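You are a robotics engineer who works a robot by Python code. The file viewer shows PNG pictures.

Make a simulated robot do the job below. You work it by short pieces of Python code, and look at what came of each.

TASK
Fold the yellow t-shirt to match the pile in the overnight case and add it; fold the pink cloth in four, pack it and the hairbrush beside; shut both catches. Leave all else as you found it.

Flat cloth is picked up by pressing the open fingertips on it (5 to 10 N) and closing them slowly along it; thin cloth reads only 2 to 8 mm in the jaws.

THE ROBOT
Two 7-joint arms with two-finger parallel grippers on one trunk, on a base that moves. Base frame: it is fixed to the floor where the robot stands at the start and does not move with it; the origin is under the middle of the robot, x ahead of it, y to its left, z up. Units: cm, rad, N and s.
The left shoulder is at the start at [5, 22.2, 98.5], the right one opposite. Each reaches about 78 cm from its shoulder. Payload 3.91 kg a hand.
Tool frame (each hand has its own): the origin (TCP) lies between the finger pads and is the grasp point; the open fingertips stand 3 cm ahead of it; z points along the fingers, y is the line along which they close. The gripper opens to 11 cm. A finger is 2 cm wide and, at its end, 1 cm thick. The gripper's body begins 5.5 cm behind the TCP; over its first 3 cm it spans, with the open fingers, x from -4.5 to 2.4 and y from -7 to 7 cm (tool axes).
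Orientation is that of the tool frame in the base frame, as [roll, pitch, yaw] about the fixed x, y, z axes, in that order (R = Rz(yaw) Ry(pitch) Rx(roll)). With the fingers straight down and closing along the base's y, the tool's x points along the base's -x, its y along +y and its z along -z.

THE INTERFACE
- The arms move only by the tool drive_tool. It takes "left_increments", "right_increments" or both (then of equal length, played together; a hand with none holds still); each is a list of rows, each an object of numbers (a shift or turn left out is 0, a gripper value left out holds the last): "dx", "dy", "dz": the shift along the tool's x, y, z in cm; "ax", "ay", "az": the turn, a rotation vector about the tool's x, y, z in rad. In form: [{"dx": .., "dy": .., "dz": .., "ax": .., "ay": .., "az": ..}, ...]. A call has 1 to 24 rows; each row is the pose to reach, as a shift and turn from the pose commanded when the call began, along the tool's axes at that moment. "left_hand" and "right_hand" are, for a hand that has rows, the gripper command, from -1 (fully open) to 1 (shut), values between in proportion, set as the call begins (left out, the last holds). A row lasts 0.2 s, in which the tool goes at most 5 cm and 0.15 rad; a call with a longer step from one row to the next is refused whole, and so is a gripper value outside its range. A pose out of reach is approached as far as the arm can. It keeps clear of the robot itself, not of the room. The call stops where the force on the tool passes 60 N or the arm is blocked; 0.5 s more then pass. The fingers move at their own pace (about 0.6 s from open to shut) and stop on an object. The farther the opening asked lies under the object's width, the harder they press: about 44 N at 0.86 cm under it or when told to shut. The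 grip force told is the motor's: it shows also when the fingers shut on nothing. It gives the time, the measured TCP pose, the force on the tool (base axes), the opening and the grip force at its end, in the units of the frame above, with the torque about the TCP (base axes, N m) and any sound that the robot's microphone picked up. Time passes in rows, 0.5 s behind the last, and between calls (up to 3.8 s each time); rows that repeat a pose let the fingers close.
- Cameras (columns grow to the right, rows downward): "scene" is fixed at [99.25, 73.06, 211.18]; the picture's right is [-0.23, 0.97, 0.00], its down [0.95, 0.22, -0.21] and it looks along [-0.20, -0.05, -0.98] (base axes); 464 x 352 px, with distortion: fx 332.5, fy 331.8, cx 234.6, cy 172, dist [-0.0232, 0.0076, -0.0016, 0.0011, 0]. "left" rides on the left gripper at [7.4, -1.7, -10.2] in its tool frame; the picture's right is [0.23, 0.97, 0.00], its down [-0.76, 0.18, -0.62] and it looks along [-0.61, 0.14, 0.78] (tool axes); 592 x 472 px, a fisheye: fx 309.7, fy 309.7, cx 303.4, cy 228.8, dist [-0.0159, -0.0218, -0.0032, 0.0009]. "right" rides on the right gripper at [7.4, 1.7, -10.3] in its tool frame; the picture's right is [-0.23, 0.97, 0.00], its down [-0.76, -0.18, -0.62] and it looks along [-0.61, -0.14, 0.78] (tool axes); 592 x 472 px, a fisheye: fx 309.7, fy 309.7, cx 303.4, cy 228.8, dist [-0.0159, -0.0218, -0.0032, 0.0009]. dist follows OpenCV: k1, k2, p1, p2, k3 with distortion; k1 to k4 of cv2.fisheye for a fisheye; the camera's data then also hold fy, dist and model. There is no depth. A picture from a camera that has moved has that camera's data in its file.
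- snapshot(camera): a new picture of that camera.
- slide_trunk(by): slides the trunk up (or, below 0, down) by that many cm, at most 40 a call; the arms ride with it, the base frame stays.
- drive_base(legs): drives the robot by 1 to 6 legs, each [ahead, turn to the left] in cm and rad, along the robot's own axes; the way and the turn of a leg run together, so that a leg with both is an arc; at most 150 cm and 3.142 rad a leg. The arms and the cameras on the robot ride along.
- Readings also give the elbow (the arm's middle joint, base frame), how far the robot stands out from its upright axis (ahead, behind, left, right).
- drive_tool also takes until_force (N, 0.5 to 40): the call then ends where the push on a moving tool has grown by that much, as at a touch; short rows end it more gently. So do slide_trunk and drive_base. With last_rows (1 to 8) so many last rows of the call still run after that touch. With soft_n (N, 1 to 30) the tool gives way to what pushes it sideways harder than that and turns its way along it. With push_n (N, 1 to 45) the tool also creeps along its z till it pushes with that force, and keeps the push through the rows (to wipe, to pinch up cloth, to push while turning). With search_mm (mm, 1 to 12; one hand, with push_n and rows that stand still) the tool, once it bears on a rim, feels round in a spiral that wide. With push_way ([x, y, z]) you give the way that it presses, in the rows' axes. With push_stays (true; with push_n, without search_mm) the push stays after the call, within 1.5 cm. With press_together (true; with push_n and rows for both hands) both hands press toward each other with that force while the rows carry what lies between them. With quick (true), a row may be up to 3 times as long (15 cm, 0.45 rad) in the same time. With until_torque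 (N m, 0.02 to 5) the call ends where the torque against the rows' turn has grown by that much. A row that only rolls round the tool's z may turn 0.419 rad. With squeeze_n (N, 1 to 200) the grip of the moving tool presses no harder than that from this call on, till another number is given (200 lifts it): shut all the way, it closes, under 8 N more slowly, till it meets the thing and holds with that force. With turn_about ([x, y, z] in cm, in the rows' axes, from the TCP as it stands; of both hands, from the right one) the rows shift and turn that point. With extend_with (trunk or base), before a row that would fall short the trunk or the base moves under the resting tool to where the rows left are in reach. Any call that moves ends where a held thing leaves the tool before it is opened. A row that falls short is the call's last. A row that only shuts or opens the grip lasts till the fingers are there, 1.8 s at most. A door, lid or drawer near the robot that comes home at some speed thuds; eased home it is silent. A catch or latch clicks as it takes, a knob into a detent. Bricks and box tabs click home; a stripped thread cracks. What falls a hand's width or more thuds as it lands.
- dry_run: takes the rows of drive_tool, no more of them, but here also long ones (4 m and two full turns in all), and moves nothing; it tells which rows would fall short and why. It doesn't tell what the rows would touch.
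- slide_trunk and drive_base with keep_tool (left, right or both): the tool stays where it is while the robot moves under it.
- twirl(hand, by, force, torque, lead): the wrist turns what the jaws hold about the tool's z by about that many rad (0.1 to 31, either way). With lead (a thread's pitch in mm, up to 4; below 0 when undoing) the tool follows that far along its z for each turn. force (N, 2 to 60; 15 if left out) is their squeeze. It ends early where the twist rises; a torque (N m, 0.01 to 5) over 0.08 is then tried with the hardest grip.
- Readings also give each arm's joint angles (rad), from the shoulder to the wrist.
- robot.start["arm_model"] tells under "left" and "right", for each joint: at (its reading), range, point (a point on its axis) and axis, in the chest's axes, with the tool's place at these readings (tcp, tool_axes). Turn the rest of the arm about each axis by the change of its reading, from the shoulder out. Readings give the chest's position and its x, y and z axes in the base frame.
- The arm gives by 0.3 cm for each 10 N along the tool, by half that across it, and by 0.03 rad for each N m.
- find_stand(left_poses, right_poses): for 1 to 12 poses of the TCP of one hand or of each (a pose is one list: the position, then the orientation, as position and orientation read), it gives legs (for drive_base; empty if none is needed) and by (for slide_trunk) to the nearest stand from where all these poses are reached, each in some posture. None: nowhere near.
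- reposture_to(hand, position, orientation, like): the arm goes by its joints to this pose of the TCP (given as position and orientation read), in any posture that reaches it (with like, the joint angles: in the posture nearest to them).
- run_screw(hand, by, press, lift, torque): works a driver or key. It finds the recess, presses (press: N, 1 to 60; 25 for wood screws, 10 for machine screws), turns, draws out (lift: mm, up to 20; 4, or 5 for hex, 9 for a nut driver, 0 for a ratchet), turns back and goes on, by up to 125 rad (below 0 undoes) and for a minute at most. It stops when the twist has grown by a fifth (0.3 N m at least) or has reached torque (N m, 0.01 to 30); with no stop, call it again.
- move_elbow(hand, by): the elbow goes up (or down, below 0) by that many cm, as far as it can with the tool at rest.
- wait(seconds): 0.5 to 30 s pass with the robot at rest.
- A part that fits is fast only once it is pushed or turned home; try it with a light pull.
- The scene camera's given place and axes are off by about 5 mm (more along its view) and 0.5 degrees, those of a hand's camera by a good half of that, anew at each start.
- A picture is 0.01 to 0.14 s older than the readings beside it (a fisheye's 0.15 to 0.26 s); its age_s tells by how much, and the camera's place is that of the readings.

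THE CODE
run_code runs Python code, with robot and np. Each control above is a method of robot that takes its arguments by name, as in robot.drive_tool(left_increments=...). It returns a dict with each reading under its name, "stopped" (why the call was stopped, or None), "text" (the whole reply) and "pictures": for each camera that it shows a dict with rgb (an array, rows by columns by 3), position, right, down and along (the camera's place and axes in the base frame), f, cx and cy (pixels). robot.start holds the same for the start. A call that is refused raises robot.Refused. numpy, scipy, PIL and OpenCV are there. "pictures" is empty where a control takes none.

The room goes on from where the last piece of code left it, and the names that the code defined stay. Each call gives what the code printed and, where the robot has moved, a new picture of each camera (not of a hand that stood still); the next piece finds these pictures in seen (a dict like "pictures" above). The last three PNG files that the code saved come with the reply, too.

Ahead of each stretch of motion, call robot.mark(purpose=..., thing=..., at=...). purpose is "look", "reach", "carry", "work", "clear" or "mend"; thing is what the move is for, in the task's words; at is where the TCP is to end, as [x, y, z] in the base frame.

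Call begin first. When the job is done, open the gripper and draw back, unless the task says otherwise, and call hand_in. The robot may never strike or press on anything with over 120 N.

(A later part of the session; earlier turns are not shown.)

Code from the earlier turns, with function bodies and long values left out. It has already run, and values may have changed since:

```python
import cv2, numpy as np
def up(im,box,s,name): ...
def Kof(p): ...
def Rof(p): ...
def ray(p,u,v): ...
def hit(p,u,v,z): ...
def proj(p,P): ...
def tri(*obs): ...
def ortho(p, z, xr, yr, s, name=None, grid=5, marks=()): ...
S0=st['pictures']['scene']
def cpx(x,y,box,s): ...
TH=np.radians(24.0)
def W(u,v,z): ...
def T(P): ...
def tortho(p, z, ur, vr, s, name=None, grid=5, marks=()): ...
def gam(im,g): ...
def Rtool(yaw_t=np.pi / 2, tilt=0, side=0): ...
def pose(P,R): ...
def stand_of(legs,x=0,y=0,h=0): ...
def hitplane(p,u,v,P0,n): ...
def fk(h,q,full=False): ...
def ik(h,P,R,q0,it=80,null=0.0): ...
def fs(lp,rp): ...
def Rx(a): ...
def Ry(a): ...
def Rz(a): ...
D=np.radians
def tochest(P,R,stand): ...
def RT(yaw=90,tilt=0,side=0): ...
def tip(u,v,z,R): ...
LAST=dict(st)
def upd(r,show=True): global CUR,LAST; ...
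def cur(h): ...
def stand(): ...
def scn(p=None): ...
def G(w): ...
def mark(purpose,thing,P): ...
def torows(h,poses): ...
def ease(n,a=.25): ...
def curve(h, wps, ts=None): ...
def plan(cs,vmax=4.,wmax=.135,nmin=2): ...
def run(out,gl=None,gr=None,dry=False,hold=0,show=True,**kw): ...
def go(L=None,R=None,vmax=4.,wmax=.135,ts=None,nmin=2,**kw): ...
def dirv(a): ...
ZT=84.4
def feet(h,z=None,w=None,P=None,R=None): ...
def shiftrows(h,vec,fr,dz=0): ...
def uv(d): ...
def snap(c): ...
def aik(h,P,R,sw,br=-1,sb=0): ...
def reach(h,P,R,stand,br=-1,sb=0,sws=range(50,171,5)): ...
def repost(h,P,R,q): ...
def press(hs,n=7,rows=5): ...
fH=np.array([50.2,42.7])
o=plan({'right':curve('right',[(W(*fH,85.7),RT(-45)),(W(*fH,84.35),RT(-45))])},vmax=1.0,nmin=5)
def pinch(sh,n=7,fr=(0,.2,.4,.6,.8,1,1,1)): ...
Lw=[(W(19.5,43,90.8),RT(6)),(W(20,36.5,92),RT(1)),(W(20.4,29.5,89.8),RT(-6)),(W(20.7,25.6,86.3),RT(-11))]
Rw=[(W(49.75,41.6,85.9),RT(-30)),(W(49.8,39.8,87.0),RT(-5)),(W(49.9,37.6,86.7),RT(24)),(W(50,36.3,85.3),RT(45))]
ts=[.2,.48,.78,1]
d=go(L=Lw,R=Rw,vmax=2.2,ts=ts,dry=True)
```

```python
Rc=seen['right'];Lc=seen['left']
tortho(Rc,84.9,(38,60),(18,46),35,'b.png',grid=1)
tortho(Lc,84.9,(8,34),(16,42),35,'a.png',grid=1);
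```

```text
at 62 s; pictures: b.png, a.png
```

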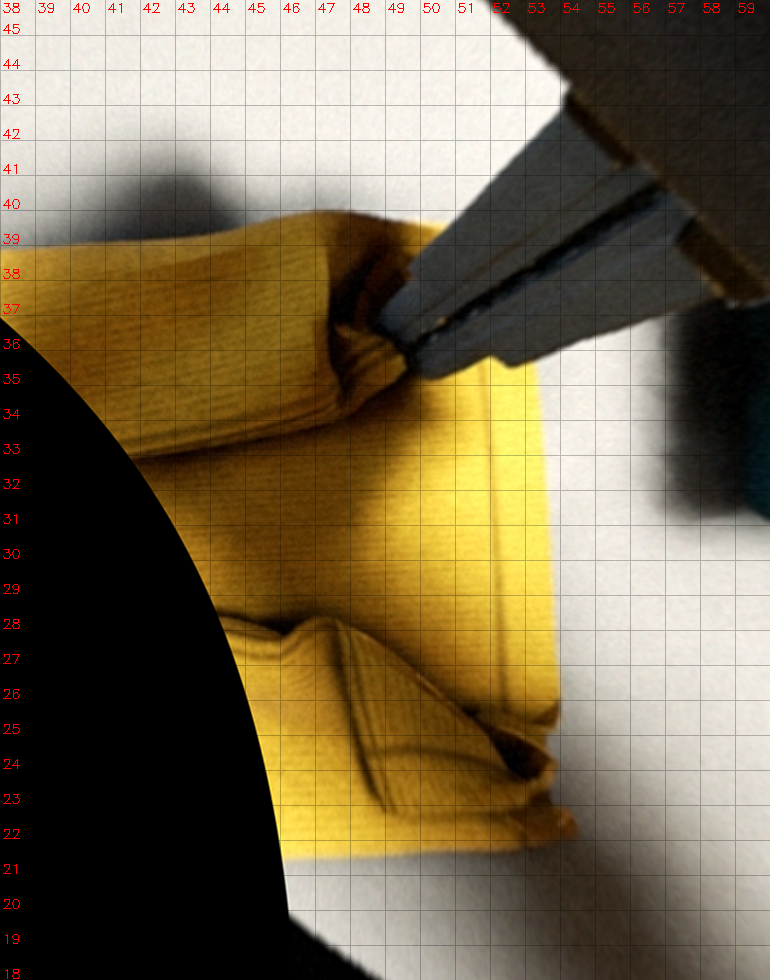

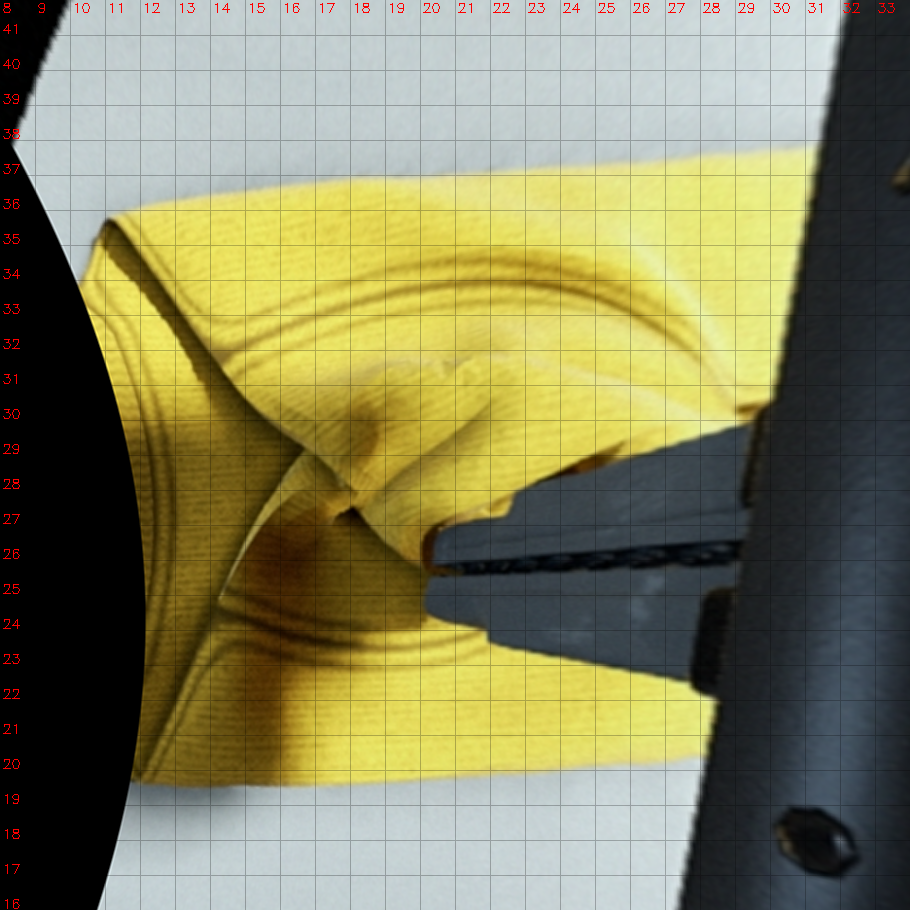

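```python
go(R=[(W(50.7,34.0,85.4),RT(45))],vmax=1.2,show=False)
mark('clear','yellow t-shirt',W(19,22,96))
cs={'left':curve('left',[(W(20.2,22.6,86.0),RT(-11)),(W(19.9,21.4,87.5),RT(-11)),(W(19,22,93),RT(-8))],[.45,.65,1]),
    'right':curve('right',[(W(52.8,31.0,85.3),RT(45)),(W(53.3,30.2,86.8),RT(45)),(W(52,29,93),RT(42))],[.45,.65,1])}
o=plan(cs,vmax=2.0,nmin=10);o={h:[cur(h)]*3+p for h,p in o.items()}
r=run(o,gl=1.3,gr=1.3)
Rc=snap('right');Lc=snap('left')
tortho(Rc,84.7,(36,60),(18,46),32,'b.png',grid=1)
tortho(Lc,84.7,(8,34),(16,42),35,'a.png',grid=1);
```

```text
t 66.5 stop: None | base [ 34.5 -12.8] 81.7 chest z 108.55
  left tips [19.01 21.93 92.94] F [-1.5  0.   0.1] w 1.26 g 0.0 elb [ -9.  14. 118.] q [ 2.16  1.02 -1.97  2.29  1.87 -1.46 -0.38]
  right tips [52.04 29.04 92.99] F [ 1.1 -0.3  0.7] w 1.3 g 0.1 elb [ 74.  11. 119.] q [ 1.99  0.54 -1.9   1.74 -1.24  1.42 -1.35]
  > left joints allow a turn about the tool's z of: [2.618, -3.491]
  > right joints allow a turn about the tool's z of: [4.712, -1.571]
at 66 s; pictures: scene, right, left, b.png, a.png
```

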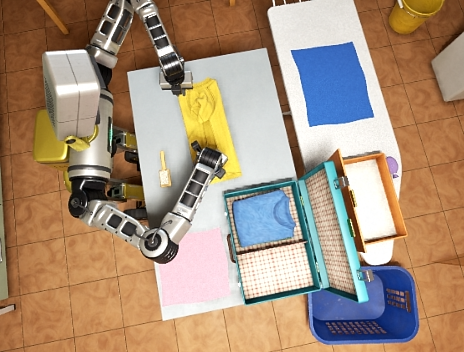

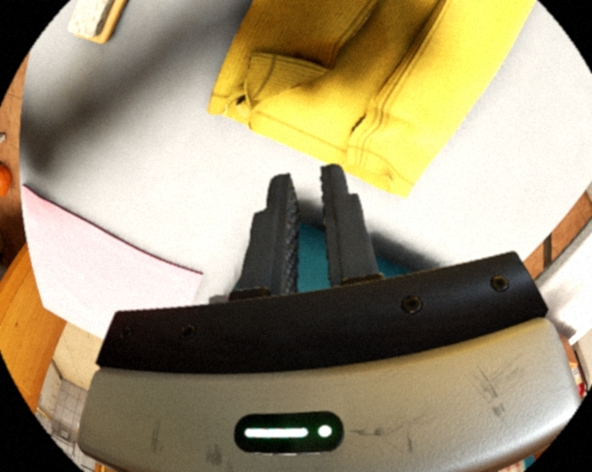

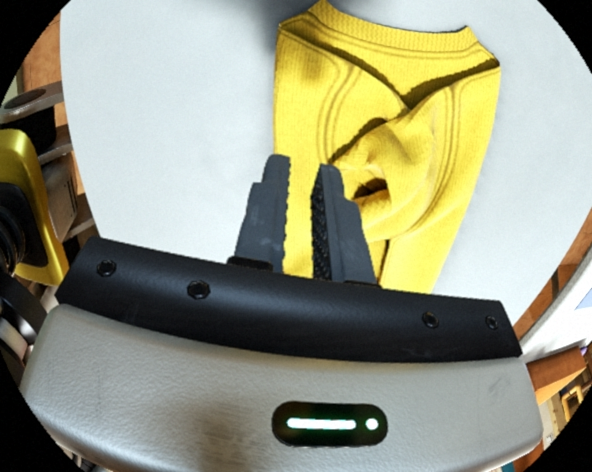

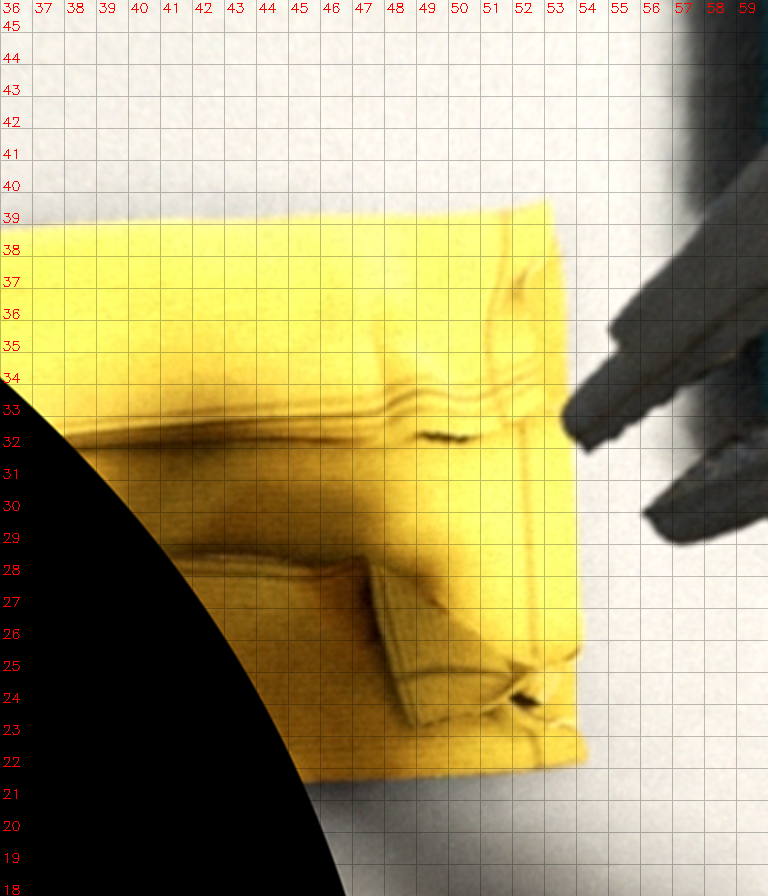

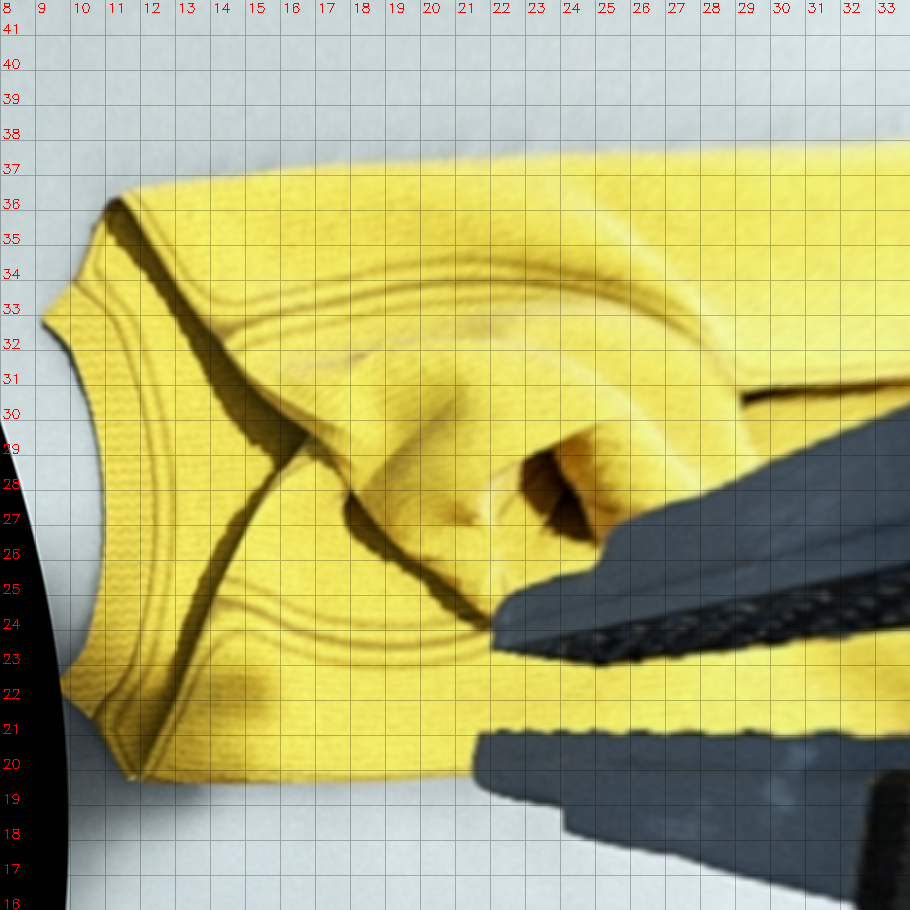

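```python
def mg(h,P,R,stand,br=-1):
    p,r=tochest(P,R,stand);o=[aik(h,p,r,D(s),br,0) for s in range(70,151,10)];o=[x for x in o if x]
    return (round(max(x[1] for x in o),2),int(o[0][3])) if o else None
RL=RT(-86,0);RR=RT(94,15)
print((Rz(-TH)@RT(-86,0,3)).round(2),(Rz(-TH)@RT(94,15,3)).round(2))
for hd in (70,76,82,88,94,100,106):
    sd=(34.5,-12.8,hd,108.5)
    print(hd,[(mg('left',tip(u,33.1+(u-12.5)*.066,z,RL),RL,sd),mg('right',tip(u,22.8+(u-12.5)*.066,z,RR),RR,sd)) for u,z in[(12.5,84.3),(22,93),(32,95),(42,92),(50,86),(55,86)]])
```

```text
[[-0.07  1.   -0.05]
 [ 1.    0.07 -0.  ]
 [ 0.   -0.05 -1.  ]] [[ 0.07 -1.    0.03]
 [-0.96 -0.06  0.26]
 [-0.26 -0.05 -0.96]]
70 [((np.float64(0.46), 33), (np.float64(-0.46), 55)), ((np.float64(0.48), 35), (np.float64(-0.08), 48)), ((np.float64(0.55), 39), (np.float64(0.25), 42)), ((np.float64(0.59), 44), (np.float64(0.57), 38)), ((np.float64(0.56), 50), (np.float64(0.55), 35)), ((np.float64(0.39), 53), (np.float64(0.54), 35))]
76 [((np.float64(0.54), 35), (np.float64(-0.34), 53)), ((np.float64(0.48), 37), (np.float64(0.02), 47)), ((np.float64(0.56), 41), (np.float64(0.36), 41)), ((np.float64(0.57), 47), (np.float64(0.55), 35)), ((np.float64(0.42), 52), (np.float64(0.45), 33)), ((np.float64(0.19), 56), (np.float64(0.44), 33))]
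82 [((np.float64(0.61), 37), (np.float64(-0.22), 52)), ((np.float64(0.54), 40), (np.float64(0.13), 45)), ((np.float64(0.54), 44), (np.float64(0.47), 39)), ((np.float64(0.52), 49), (np.float64(0.46), 33)), ((np.float64(0.24), 54), (np.float64(0.36), 31)), ((np.float64(-0.07), 58), (np.float64(0.34), 30))]
88 [((np.float64(0.61), 40), (np.float64(-0.1), 51)), ((np.float64(0.59), 42), (np.float64(0.24), 43)), ((np.float64(0.57), 46), (np.float64(0.58), 37)), ((np.float64(0.38), 51), (np.float64(0.37), 31)), ((np.float64(0.04), 56), (np.float64(0.26), 28)), (None, (np.float64(0.25), 28))]
94 [((np.float64(0.6), 42), (np.float64(0.02), 49)), ((np.float64(0.57), 44), (np.float64(0.35), 41)), ((np.float64(0.51), 48), (np.float64(0.52), 35)), ((np.float64(0.21), 53), (np.float64(0.28), 29)), (None, (np.float64(0.17), 26)), (None, (np.float64(0.16), 26))]
100 [((np.float64(0.59), 44), (np.float64(0.15), 47)), ((np.float64(0.56), 47), (np.float64(0.46), 40)), ((np.float64(0.39), 51), (np.float64(0.43), 33)), ((np.float64(0.03), 55), (np.float64(0.19), 26)), (None, (np.float64(0.08), 24)), (None, (np.float64(0.08), 23))]
106 [((np.float64(0.62), 47), (np.float64(0.27), 45)), ((np.float64(0.53), 49), (np.float64(0.55), 38)), ((np.float64(0.23), 53), (np.float64(0.35), 30)), ((np.float64(-0.2), 57), (np.float64(0.1), 24)), (None, None), (None, None)]
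at 66 s; pictures: none, as the robot has not moved
```

```python
cL=np.array([12.55,33.1]);cR=np.array([12.85,22.8])
RL=RT(-86,0,-3);RR=RT(94,15,3)
mark('reach','yellow t-shirt',W(*cL,90))
upd(robot.drive_base(legs=[[0,float(D(19))]]))
Lw=[(W(10,30,92),RT(-50)),(W(*cL,87.2),RL)];Rw=[(W(26,22,92.5),RT(80,8)),(W(*cR,87.2),RR)]
d=go(L=Lw,R=Rw,ts=[.55,1],dry=True)
if 'every row' in d['text']:
    r=go(L=Lw,R=Rw,ts=[.55,1],gl=3.7,gr=3.7)
    Rc=snap('right');Lc=snap('left')
    tortho(Rc,84.5,(4,22),(16,34),45,'b.png',grid=1,marks=feet('right'))
    tortho(Lc,84.5,(4,22),(22,40),45,'a.png',grid=1,marks=feet('left'))
```

```text
t 68.2 stop: None | base [ 34.6 -12.5] 100.9 chest z 108.55
  left tips [ 8.44 14.86 92.94] F [-1.9 -0.6  0.2] w 1.26 g 0.1 elb [-15.  -2. 118.] q [ 2.16  1.02 -1.97  2.29  1.87 -1.46 -0.37]
  right tips [37.29 32.33 93.01] F [ 2.3 -0.   0.5] w 1.3 g 0.1 elb [ 64.  23. 119.] q [ 1.99  0.53 -1.9   1.74 -1.24  1.42 -1.34]
19 rows: every row is in reach
t 72.4 stop: None | base [ 34.6 -12.5] 100.9 chest z 108.49
  left tips [12.54 33.09 87.2 ] F [-1.4 -0.2  1.6] w 3.66 g 0.1 elb [ -7.  11. 113.] q [ 1.77  0.55 -1.84  1.52  1.79 -1.38 -2.33]
  right tips [12.82 22.75 87.18] F [0.1 0.6 1.7] w 3.7 g 0.1 elb [ 40.  20. 116.] q [ 1.88 -0.32 -1.88  1.35 -1.43  1.35 -1.39]
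  > left joints allow a turn about the tool's z of: [0.698, -5.585]
  > right joints allow a turn about the tool's z of: [3.142, -1.571]
at 72 s; pictures: scene, right, left, b.png, a.png
```

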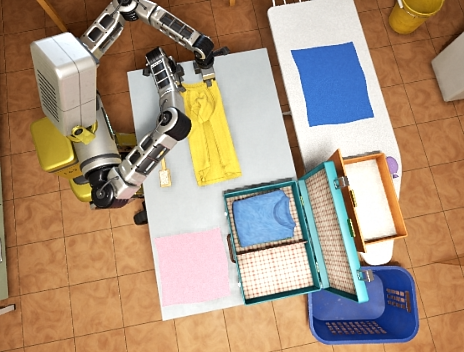

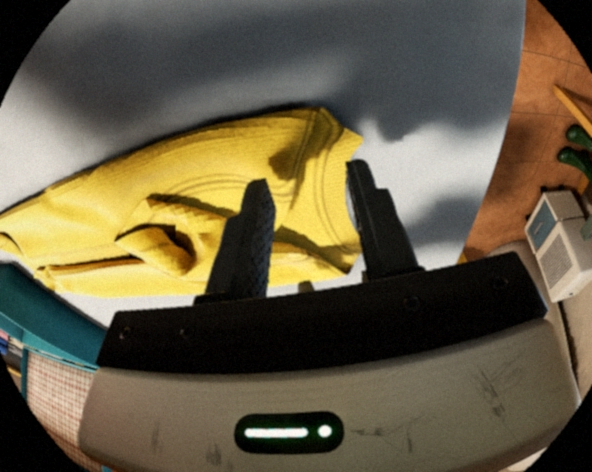

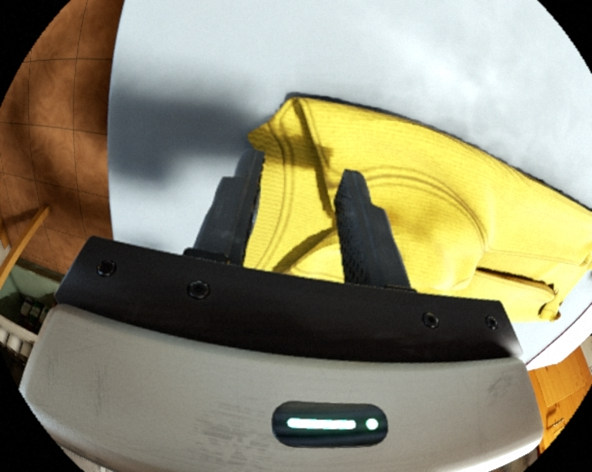

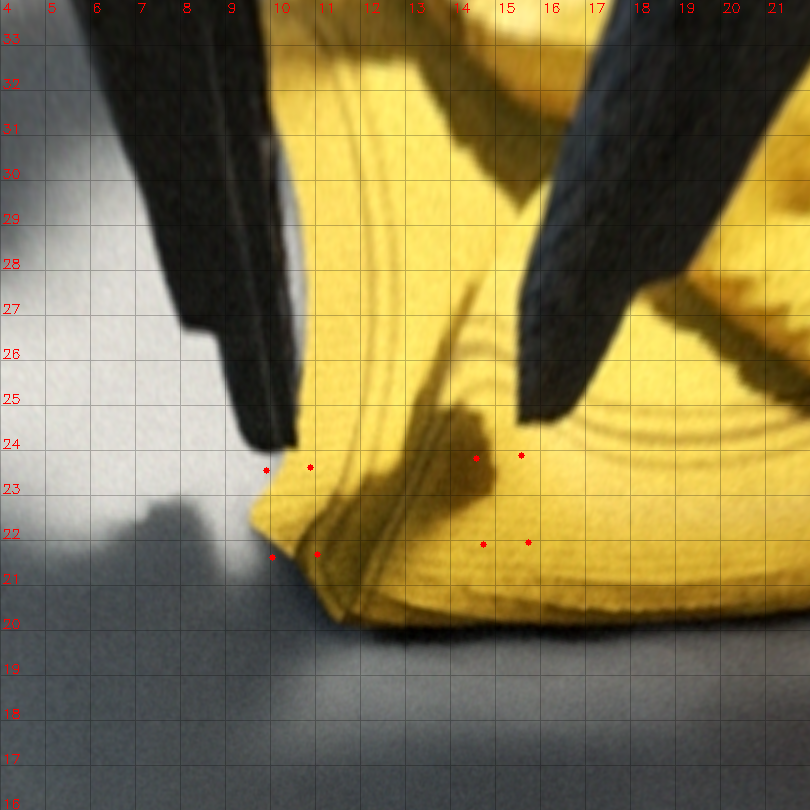

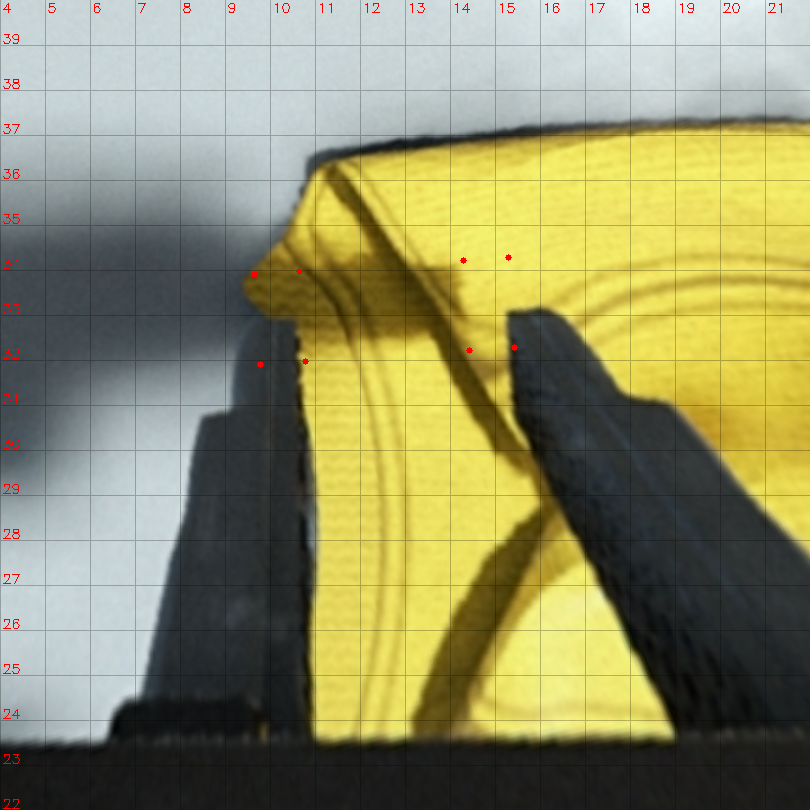

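```python
cL=np.array([12.85,33.6]);cR=np.array([13.1,22.9])
Lw=[(W(*cL,84.5),RL)];Rw=[(W(*cR,84.65),RR)]
d=go(L=Lw,R=Rw,vmax=1.2,dry=True)
if 'every row' in d['text']:
    go(L=Lw,R=Rw,vmax=1.2,show=False)
    r=press(['left','right'],n=8)
    if min(LAST['left_wrist_force'][2],LAST['right_wrist_force'][2])>4.5:
        mark('work','yellow t-shirt',W(14,33.6,87.3))
        r=pinch({'left':uv(dirv(4))*1.3,'right':uv(dirv(4))*1.3},n=8,fr=(0,.15,.3,.45,.6,.75,.9,1,1,1))
```

```text
3 rows: every row is in reach
t 74.8 stop: None | base [ 34.6 -12.5] 100.9 chest z 108.5
  left tips [12.86 33.62 84.32] F [-1.3 -0.9  7.9] w 3.66 g 0.1 elb [ -6.  11. 112.] q [ 1.71  0.53 -1.85  1.5   1.74 -1.33 -2.32]
  right tips [13.12 22.98 84.52] F [-0.2  0.3  9.9] w 3.69 g 0.1 elb [ 39.  20. 115.] q [ 1.84 -0.33 -1.92  1.35 -1.47  1.31 -1.38]
  > left joints allow a turn about the tool's z of: [0.698, -5.585]
  > right joints allow a turn about the tool's z of: [4.189, -1.571]
t 79.5 stop: None | base [ 34.6 -12.5] 100.9 chest z 108.49
  left tips [14.09 33.74 84.38] F [-3.9  1.   7.8] w 0.53 g 10.3 elb [ -5.  12. 112.] q [ 1.71  0.5  -1.84  1.5   1.73 -1.34 -2.29]
  right tips [14.34 23.17 84.58] F [-1.5  0.7 10.1] w 0.73 g 5.1 elb [ 41.  21. 116.] q [ 1.85 -0.28 -1.93  1.42 -1.48  1.29 -1.34]
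  > left joints allow a turn about the tool's z of: [0.698, -5.585]
  > right joints allow a turn about the tool's z of: [4.363, -1.571]
at 80 s; pictures: scene, right, left
```

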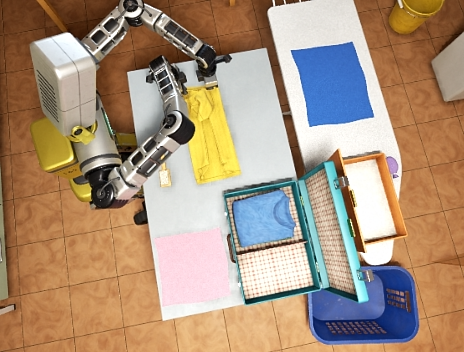

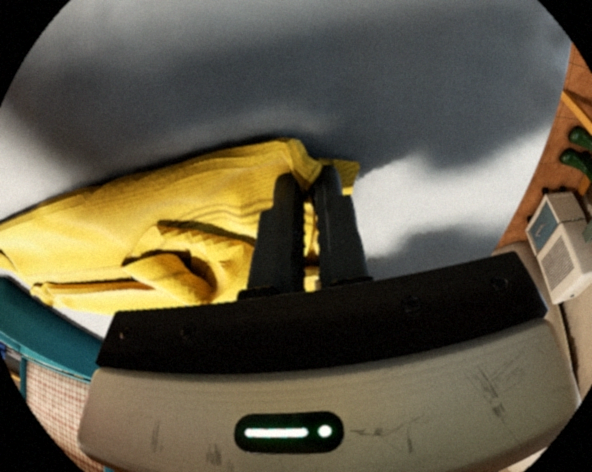

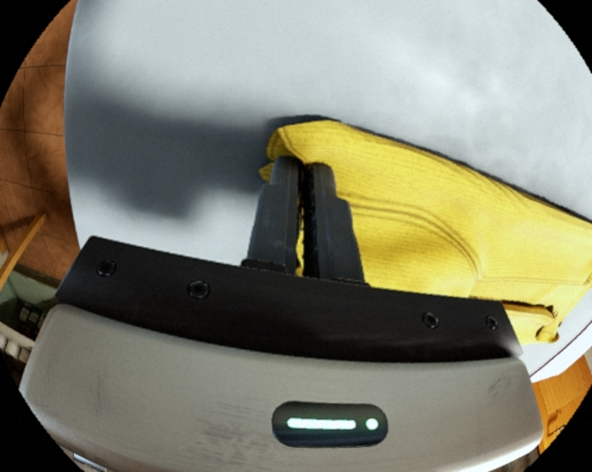

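```python
def axp(v0,u,z):return W(u,v0+(u-14.2)*.066,z)
RL=RT(-86,0,0);RR=RT(94,15,0)
pts=[(15.6,88),(21,93),(29,95.5)]
Lw=[(axp(33.7,u,z),RL) for u,z in pts];Rw=[(axp(23.1,u+.4,z+.1),RR) for u,z in pts]
d=go(L=Lw,R=Rw,vmax=2.2,ts=[.22,.6,1],dry=True)
if 'every row' in d['text']:
    mark('work','yellow t-shirt',axp(33.7,49.6,89))
    r=go(L=Lw,R=Rw,vmax=2.2,ts=[.22,.6,1],gl=0,gr=0,squeeze_n=35)
```

```text
12 rows: every row is in reach
t 82.4 stop: None | base [ 34.6 -12.5] 100.9 chest z 108.59
  left tips [29.03 34.65 95.28] F [-2.8 -0.8  0.9] w 0.36 g 44.4 elb [  7.  16. 117.] q [ 1.86  0.06 -1.71  1.2   1.89 -1.56 -2.14]
  right tips [29.47 24.08 95.3 ] F [2.1 1.1 1.5] w 0.3 g 44.1 elb [ 58.  22. 122.] q [ 2.09  0.3  -1.78  2.   -1.4   1.38 -1.37]
  > left joints allow a turn about the tool's z of: [0.873, -5.411]
  > right joints allow a turn about the tool's z of: [5.236, -1.571]
at 82 s; pictures: scene, right, left
```

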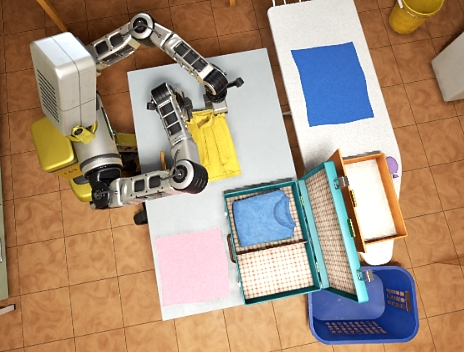

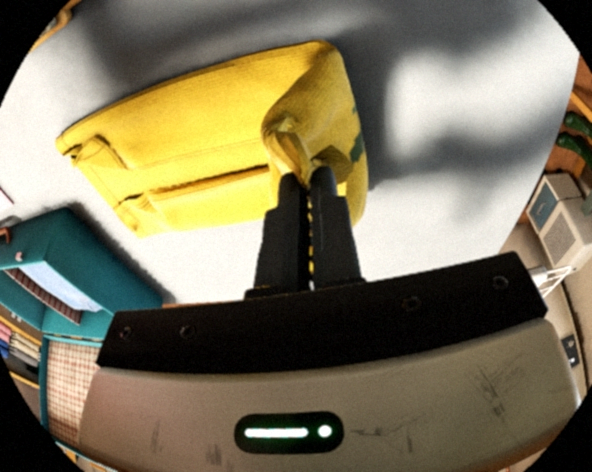

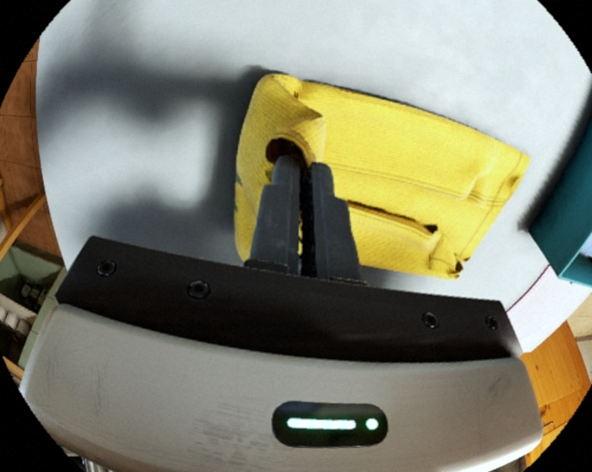

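```python
Lc=seen['left'];Rc=seen['right']
r=upd(robot.drive_base(legs=[[0,float(D(-29))]],keep_tool='both'))
tortho(Rc,84.6,(20,60),(14,46),22,'b.png',grid=2)
tortho(Lc,84.6,(20,60),(14,46),22,'a.png',grid=2);
```

```text
t 89.6 stop: stopped in leg 1: the robot was blocked (the scanner: something stands in the base's way); the commanded pose is now the measured one | base [ 34.5 -12.9] 76.8 chest z 108.56
  left tips [28.59 34.66 95.2 ] F [-0.6 -0.2  0.8] w 0.36 g 44.0 elb [  2.  23. 117.] q [ 1.96  0.7  -1.8   1.73  1.87 -1.55 -1.84]
  right tips [29.14 24.06 95.25] F [1.5 0.2 1.4] w 0.3 g 44.1 elb [ 58.  14. 121.] q [ 2.03 -0.14 -1.69  1.64 -1.39  1.34 -1.69]
  > stops so far: 1
  > stopped in leg 1: the robot was blocked (the scanner: something stands in the base's way); the commanded pose is now the measured one
at 90 s; pictures: scene, left, b.png, a.png
```

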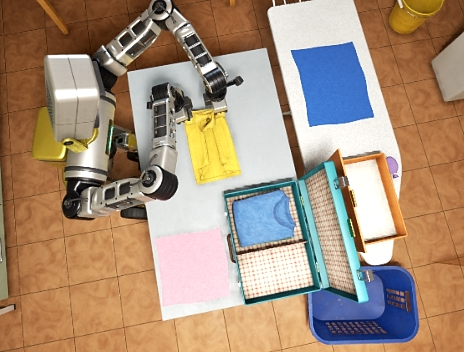

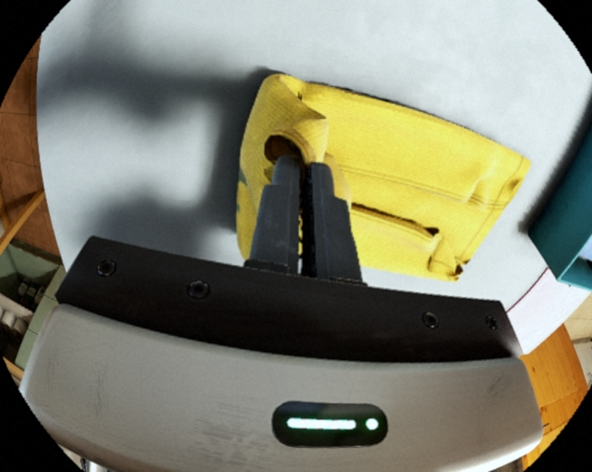

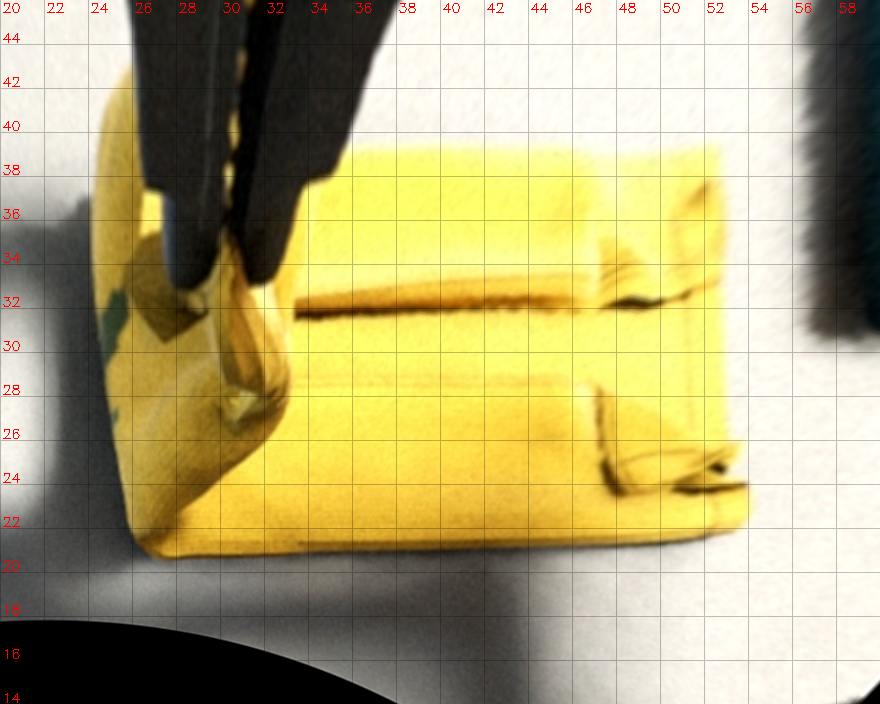

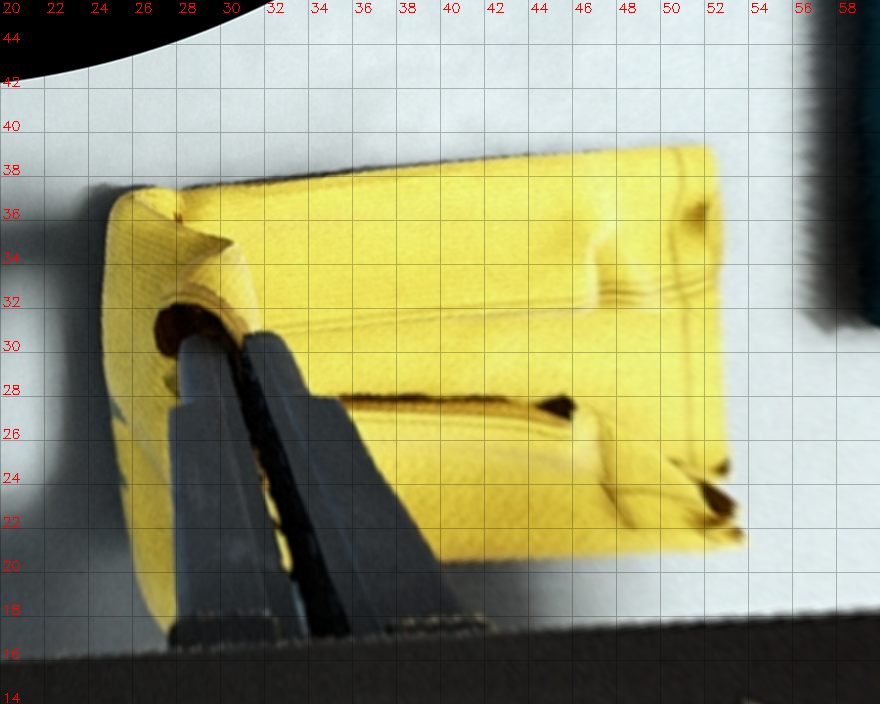

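```python
pts=[(38,94.3),(45,90.3),(48.7,86.0)]
Lw=[(axp(33.5,u,z),RL) for u,z in pts];Rw=[(axp(22.85,u+.6,z+.1),RR) for u,z in pts]
d=go(L=Lw,R=Rw,vmax=2.2,ts=[.38,.73,1],dry=True)
if 'every row' in d['text']:
    r=go(L=Lw,R=Rw,vmax=2.2,ts=[.38,.73,1])
    Rc=snap('right');Lc=snap('left')
    tortho(Rc,85.2,(26,60),(16,44),25,'b.png',grid=2)
    tortho(Lc,85.2,(26,60),(16,44),25,'a.png',grid=2)
```

```text
15 rows: every row is in reach
t 93.2 stop: None | base [ 34.5 -12.9] 76.8 chest z 108.58
  left tips [48.66 35.77 86.08] F [-2.7 -0.8  4.1] w 0.36 g 43.6 elb [ 22.  26. 112.] q [ 1.7   0.04 -1.82  1.12  1.79 -1.41 -1.79]
  right tips [49.31 25.18 86.14] F [1.3 0.9 1.7] w 0.3 g 43.9 elb [ 75.  10. 116.] q [ 1.88  0.48 -1.94  2.06 -1.7   1.17 -1.84]
  > left joints allow a turn about the tool's z of: [1.222, -5.061]
  > right joints allow a turn about the tool's z of: [4.887, -1.047]
  > stops so far: 1
at 93 s; pictures: scene, right, left, b.png, a.png
```

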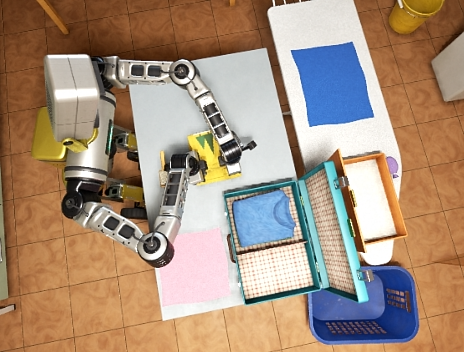

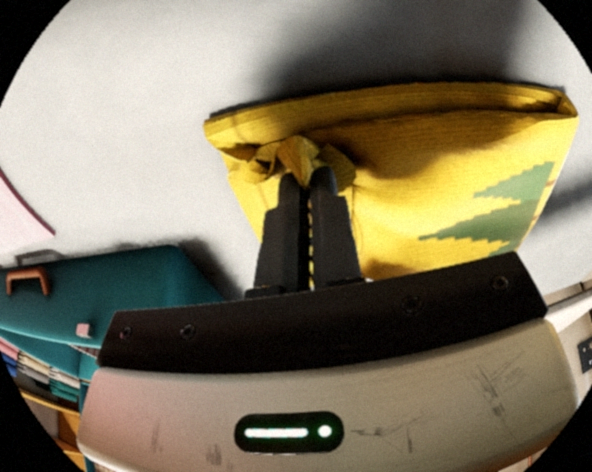

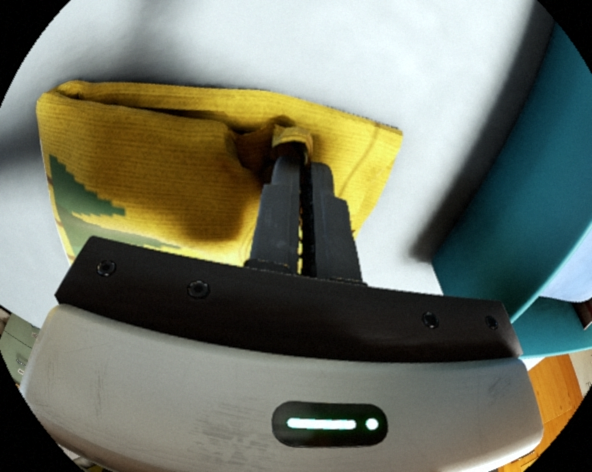

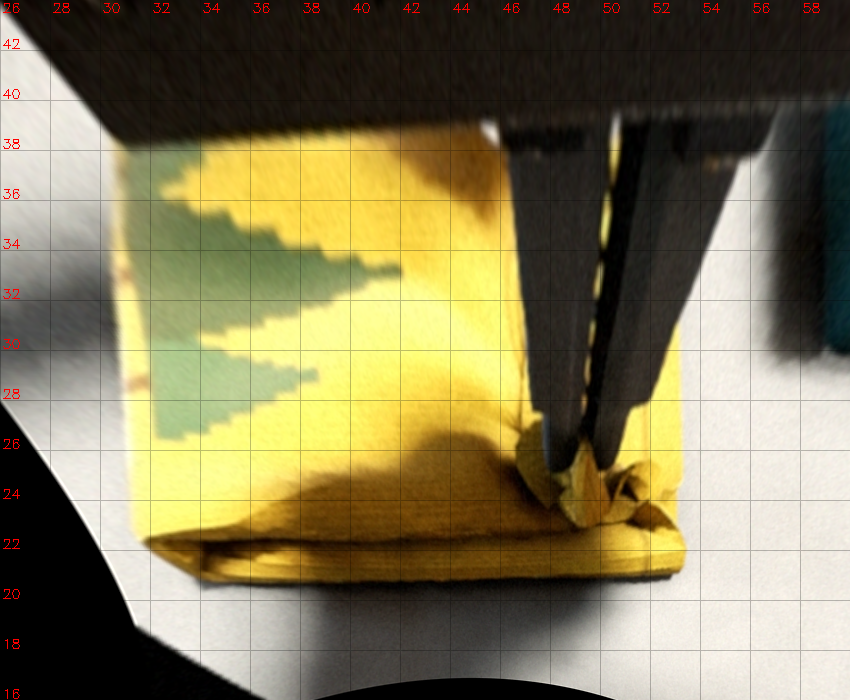

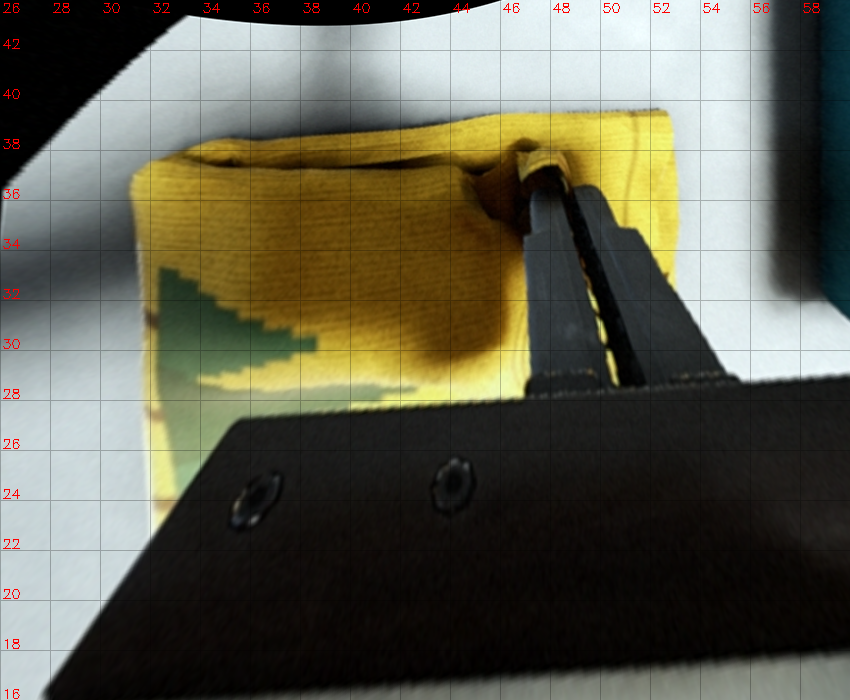

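```python
mark('clear','yellow t-shirt',axp(33.5,51,97))
pts=[(53.3,85.8),(54.6,87.4),(52,94)]
cs={'left':curve('left',[(axp(33.6,u,z),RL) for u,z in pts],[.5,.68,1]),'right':curve('right',[(axp(22.75,u+.6,z+.1),RR) for u,z in pts],[.5,.68,1])}
o=plan(cs,vmax=2.0,nmin=13);o={h:[cur(h)]*3+p for h,p in o.items()}
d=run(o,dry=True)
if 'every row' in d['text']:
    r=run(o,gl=1.6,gr=1.6)
    Rc=snap('right');Lc=snap('left')
    tortho(Rc,85.2,(26,60),(16,44),25,'b.png',grid=2)
    tortho(Lc,85.2,(26,60),(16,44),25,'a.png',grid=2)
```

```text
17 rows: every row is in reach
t 97.2 stop: None | base [ 34.5 -12.9] 76.8 chest z 108.59
  left tips [52.03 36.11 93.91] F [-0.9  0.2 -0.4] w 1.56 g 0.0 elb [ 26.  24. 115.] q [ 1.81 -0.12 -1.74  0.86  1.88 -1.58 -1.88]
  right tips [52.65 25.25 94.12] F [ 1.6 -0.7  0.8] w 1.6 g 0.1 elb [ 78.   6. 120.] q [ 2.05  0.62 -1.86  2.05 -1.46  1.27 -2.03]
  > left joints allow a turn about the tool's z of: [1.047, -5.061]
  > right joints allow a turn about the tool's z of: [5.411, -0.873]
  > stops so far: 1
at 97 s; pictures: scene, right, left, b.png, a.png
```

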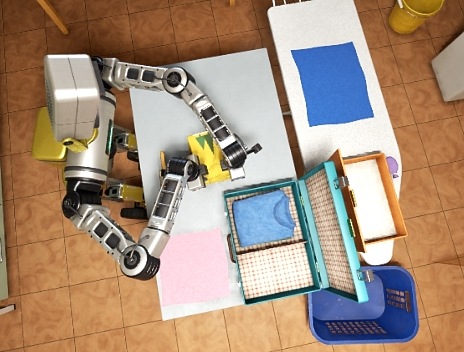

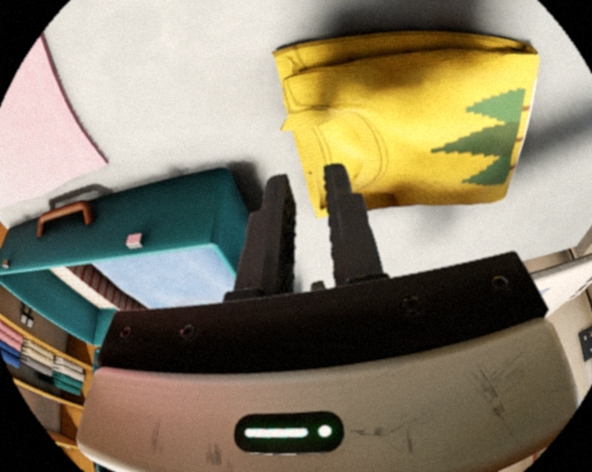

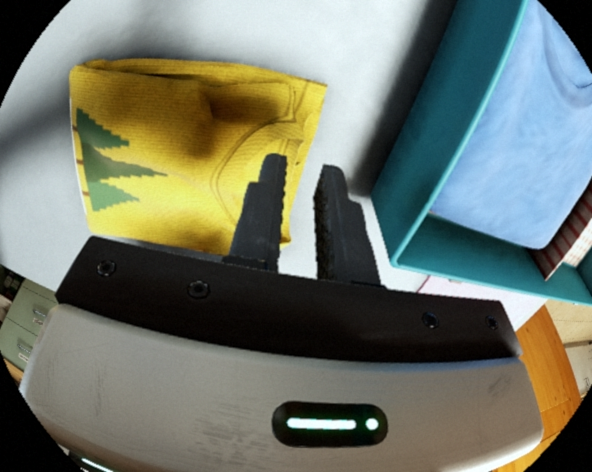

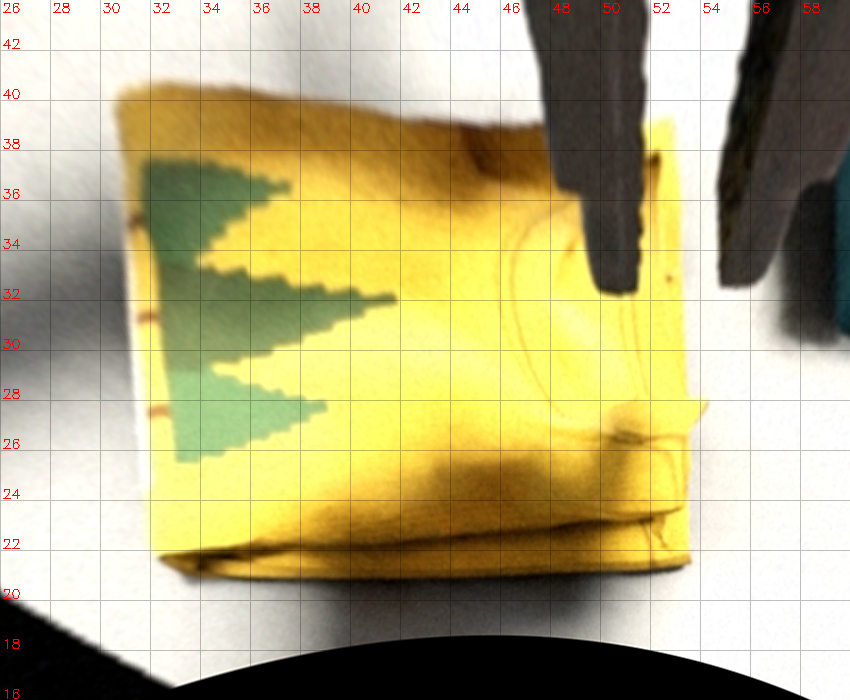

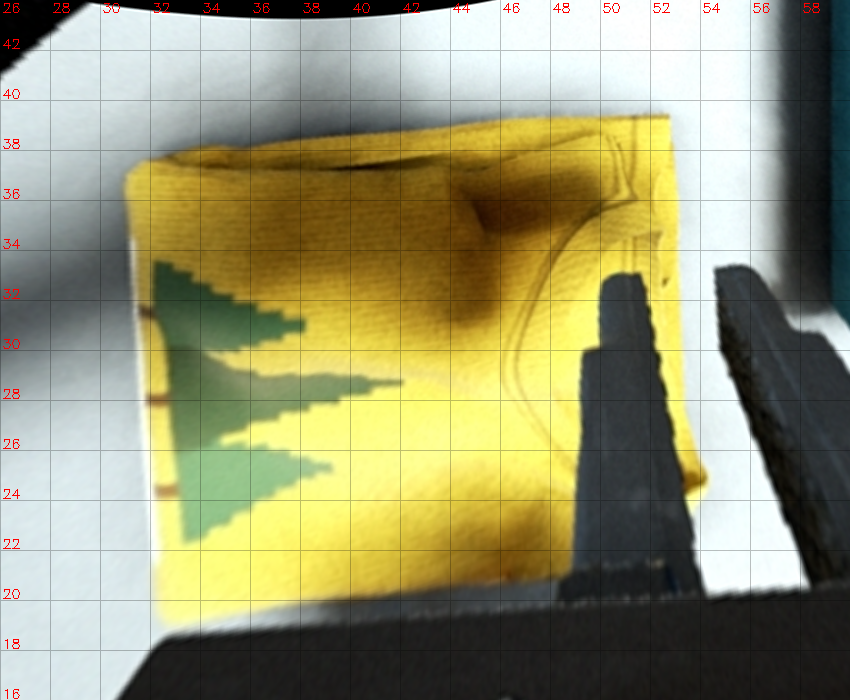

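```python
L6=Lc;R6=Rc;S0c=scn(S0)
def ort2pix(p,z,u,v):return proj(p,W(u,v,z))[0]
def tri_o(*a):
    X,e=tri(*[(p,*ort2pix(p,z,u,v)) for p,z,u,v in a]);return T(X).round(2),e
for nm,a,b_ in [('tree mid',(42,28.7),(41.9,32.1)),('tree far',(38.2,31),(37.6,36.5)),('tree near',(39.2,25.3),(39,27.7)),('trunk mid',(32.3,28),(31.9,31.3)),('trunk far',(31.9,31.5),(31.4,35.2)),('trunk near',(32.6,24.4),(32.3,27.5)),('neck',(46.6,29.5),(46.5,33))]:
    print(nm,tri_o((L6,85.2,*a),(R6,85.2,*b_)))
up(L6['rgb'],(350,0,592,320),4,'a.png');up(gam(R6['rgb'],.8),(0,130,280,350),4,'b.png')
tortho(S0c,92.3,(55,105),(24,74),22,'c.png',grid=2);
```

```text
tree mid (array([42.88, 30.2 , 87.38]), [0.09, 0.09])
tree far (array([39.95, 32.86, 88.49]), [0.01, 0.01])
tree near (array([40.  , 26.64, 86.81]), [0.02, 0.02])
trunk mid (array([34.02, 29.5 , 87.34]), [0.01, 0.01])
trunk far (array([33.81, 32.76, 87.54]), [0.01, 0.01])
trunk near (array([34.24, 26.19, 87.24]), [0.03, 0.03])
neck (array([47.01, 30.94, 87.44]), [0.07, 0.07])
at 97 s; pictures: a.png, b.png, c.png
```

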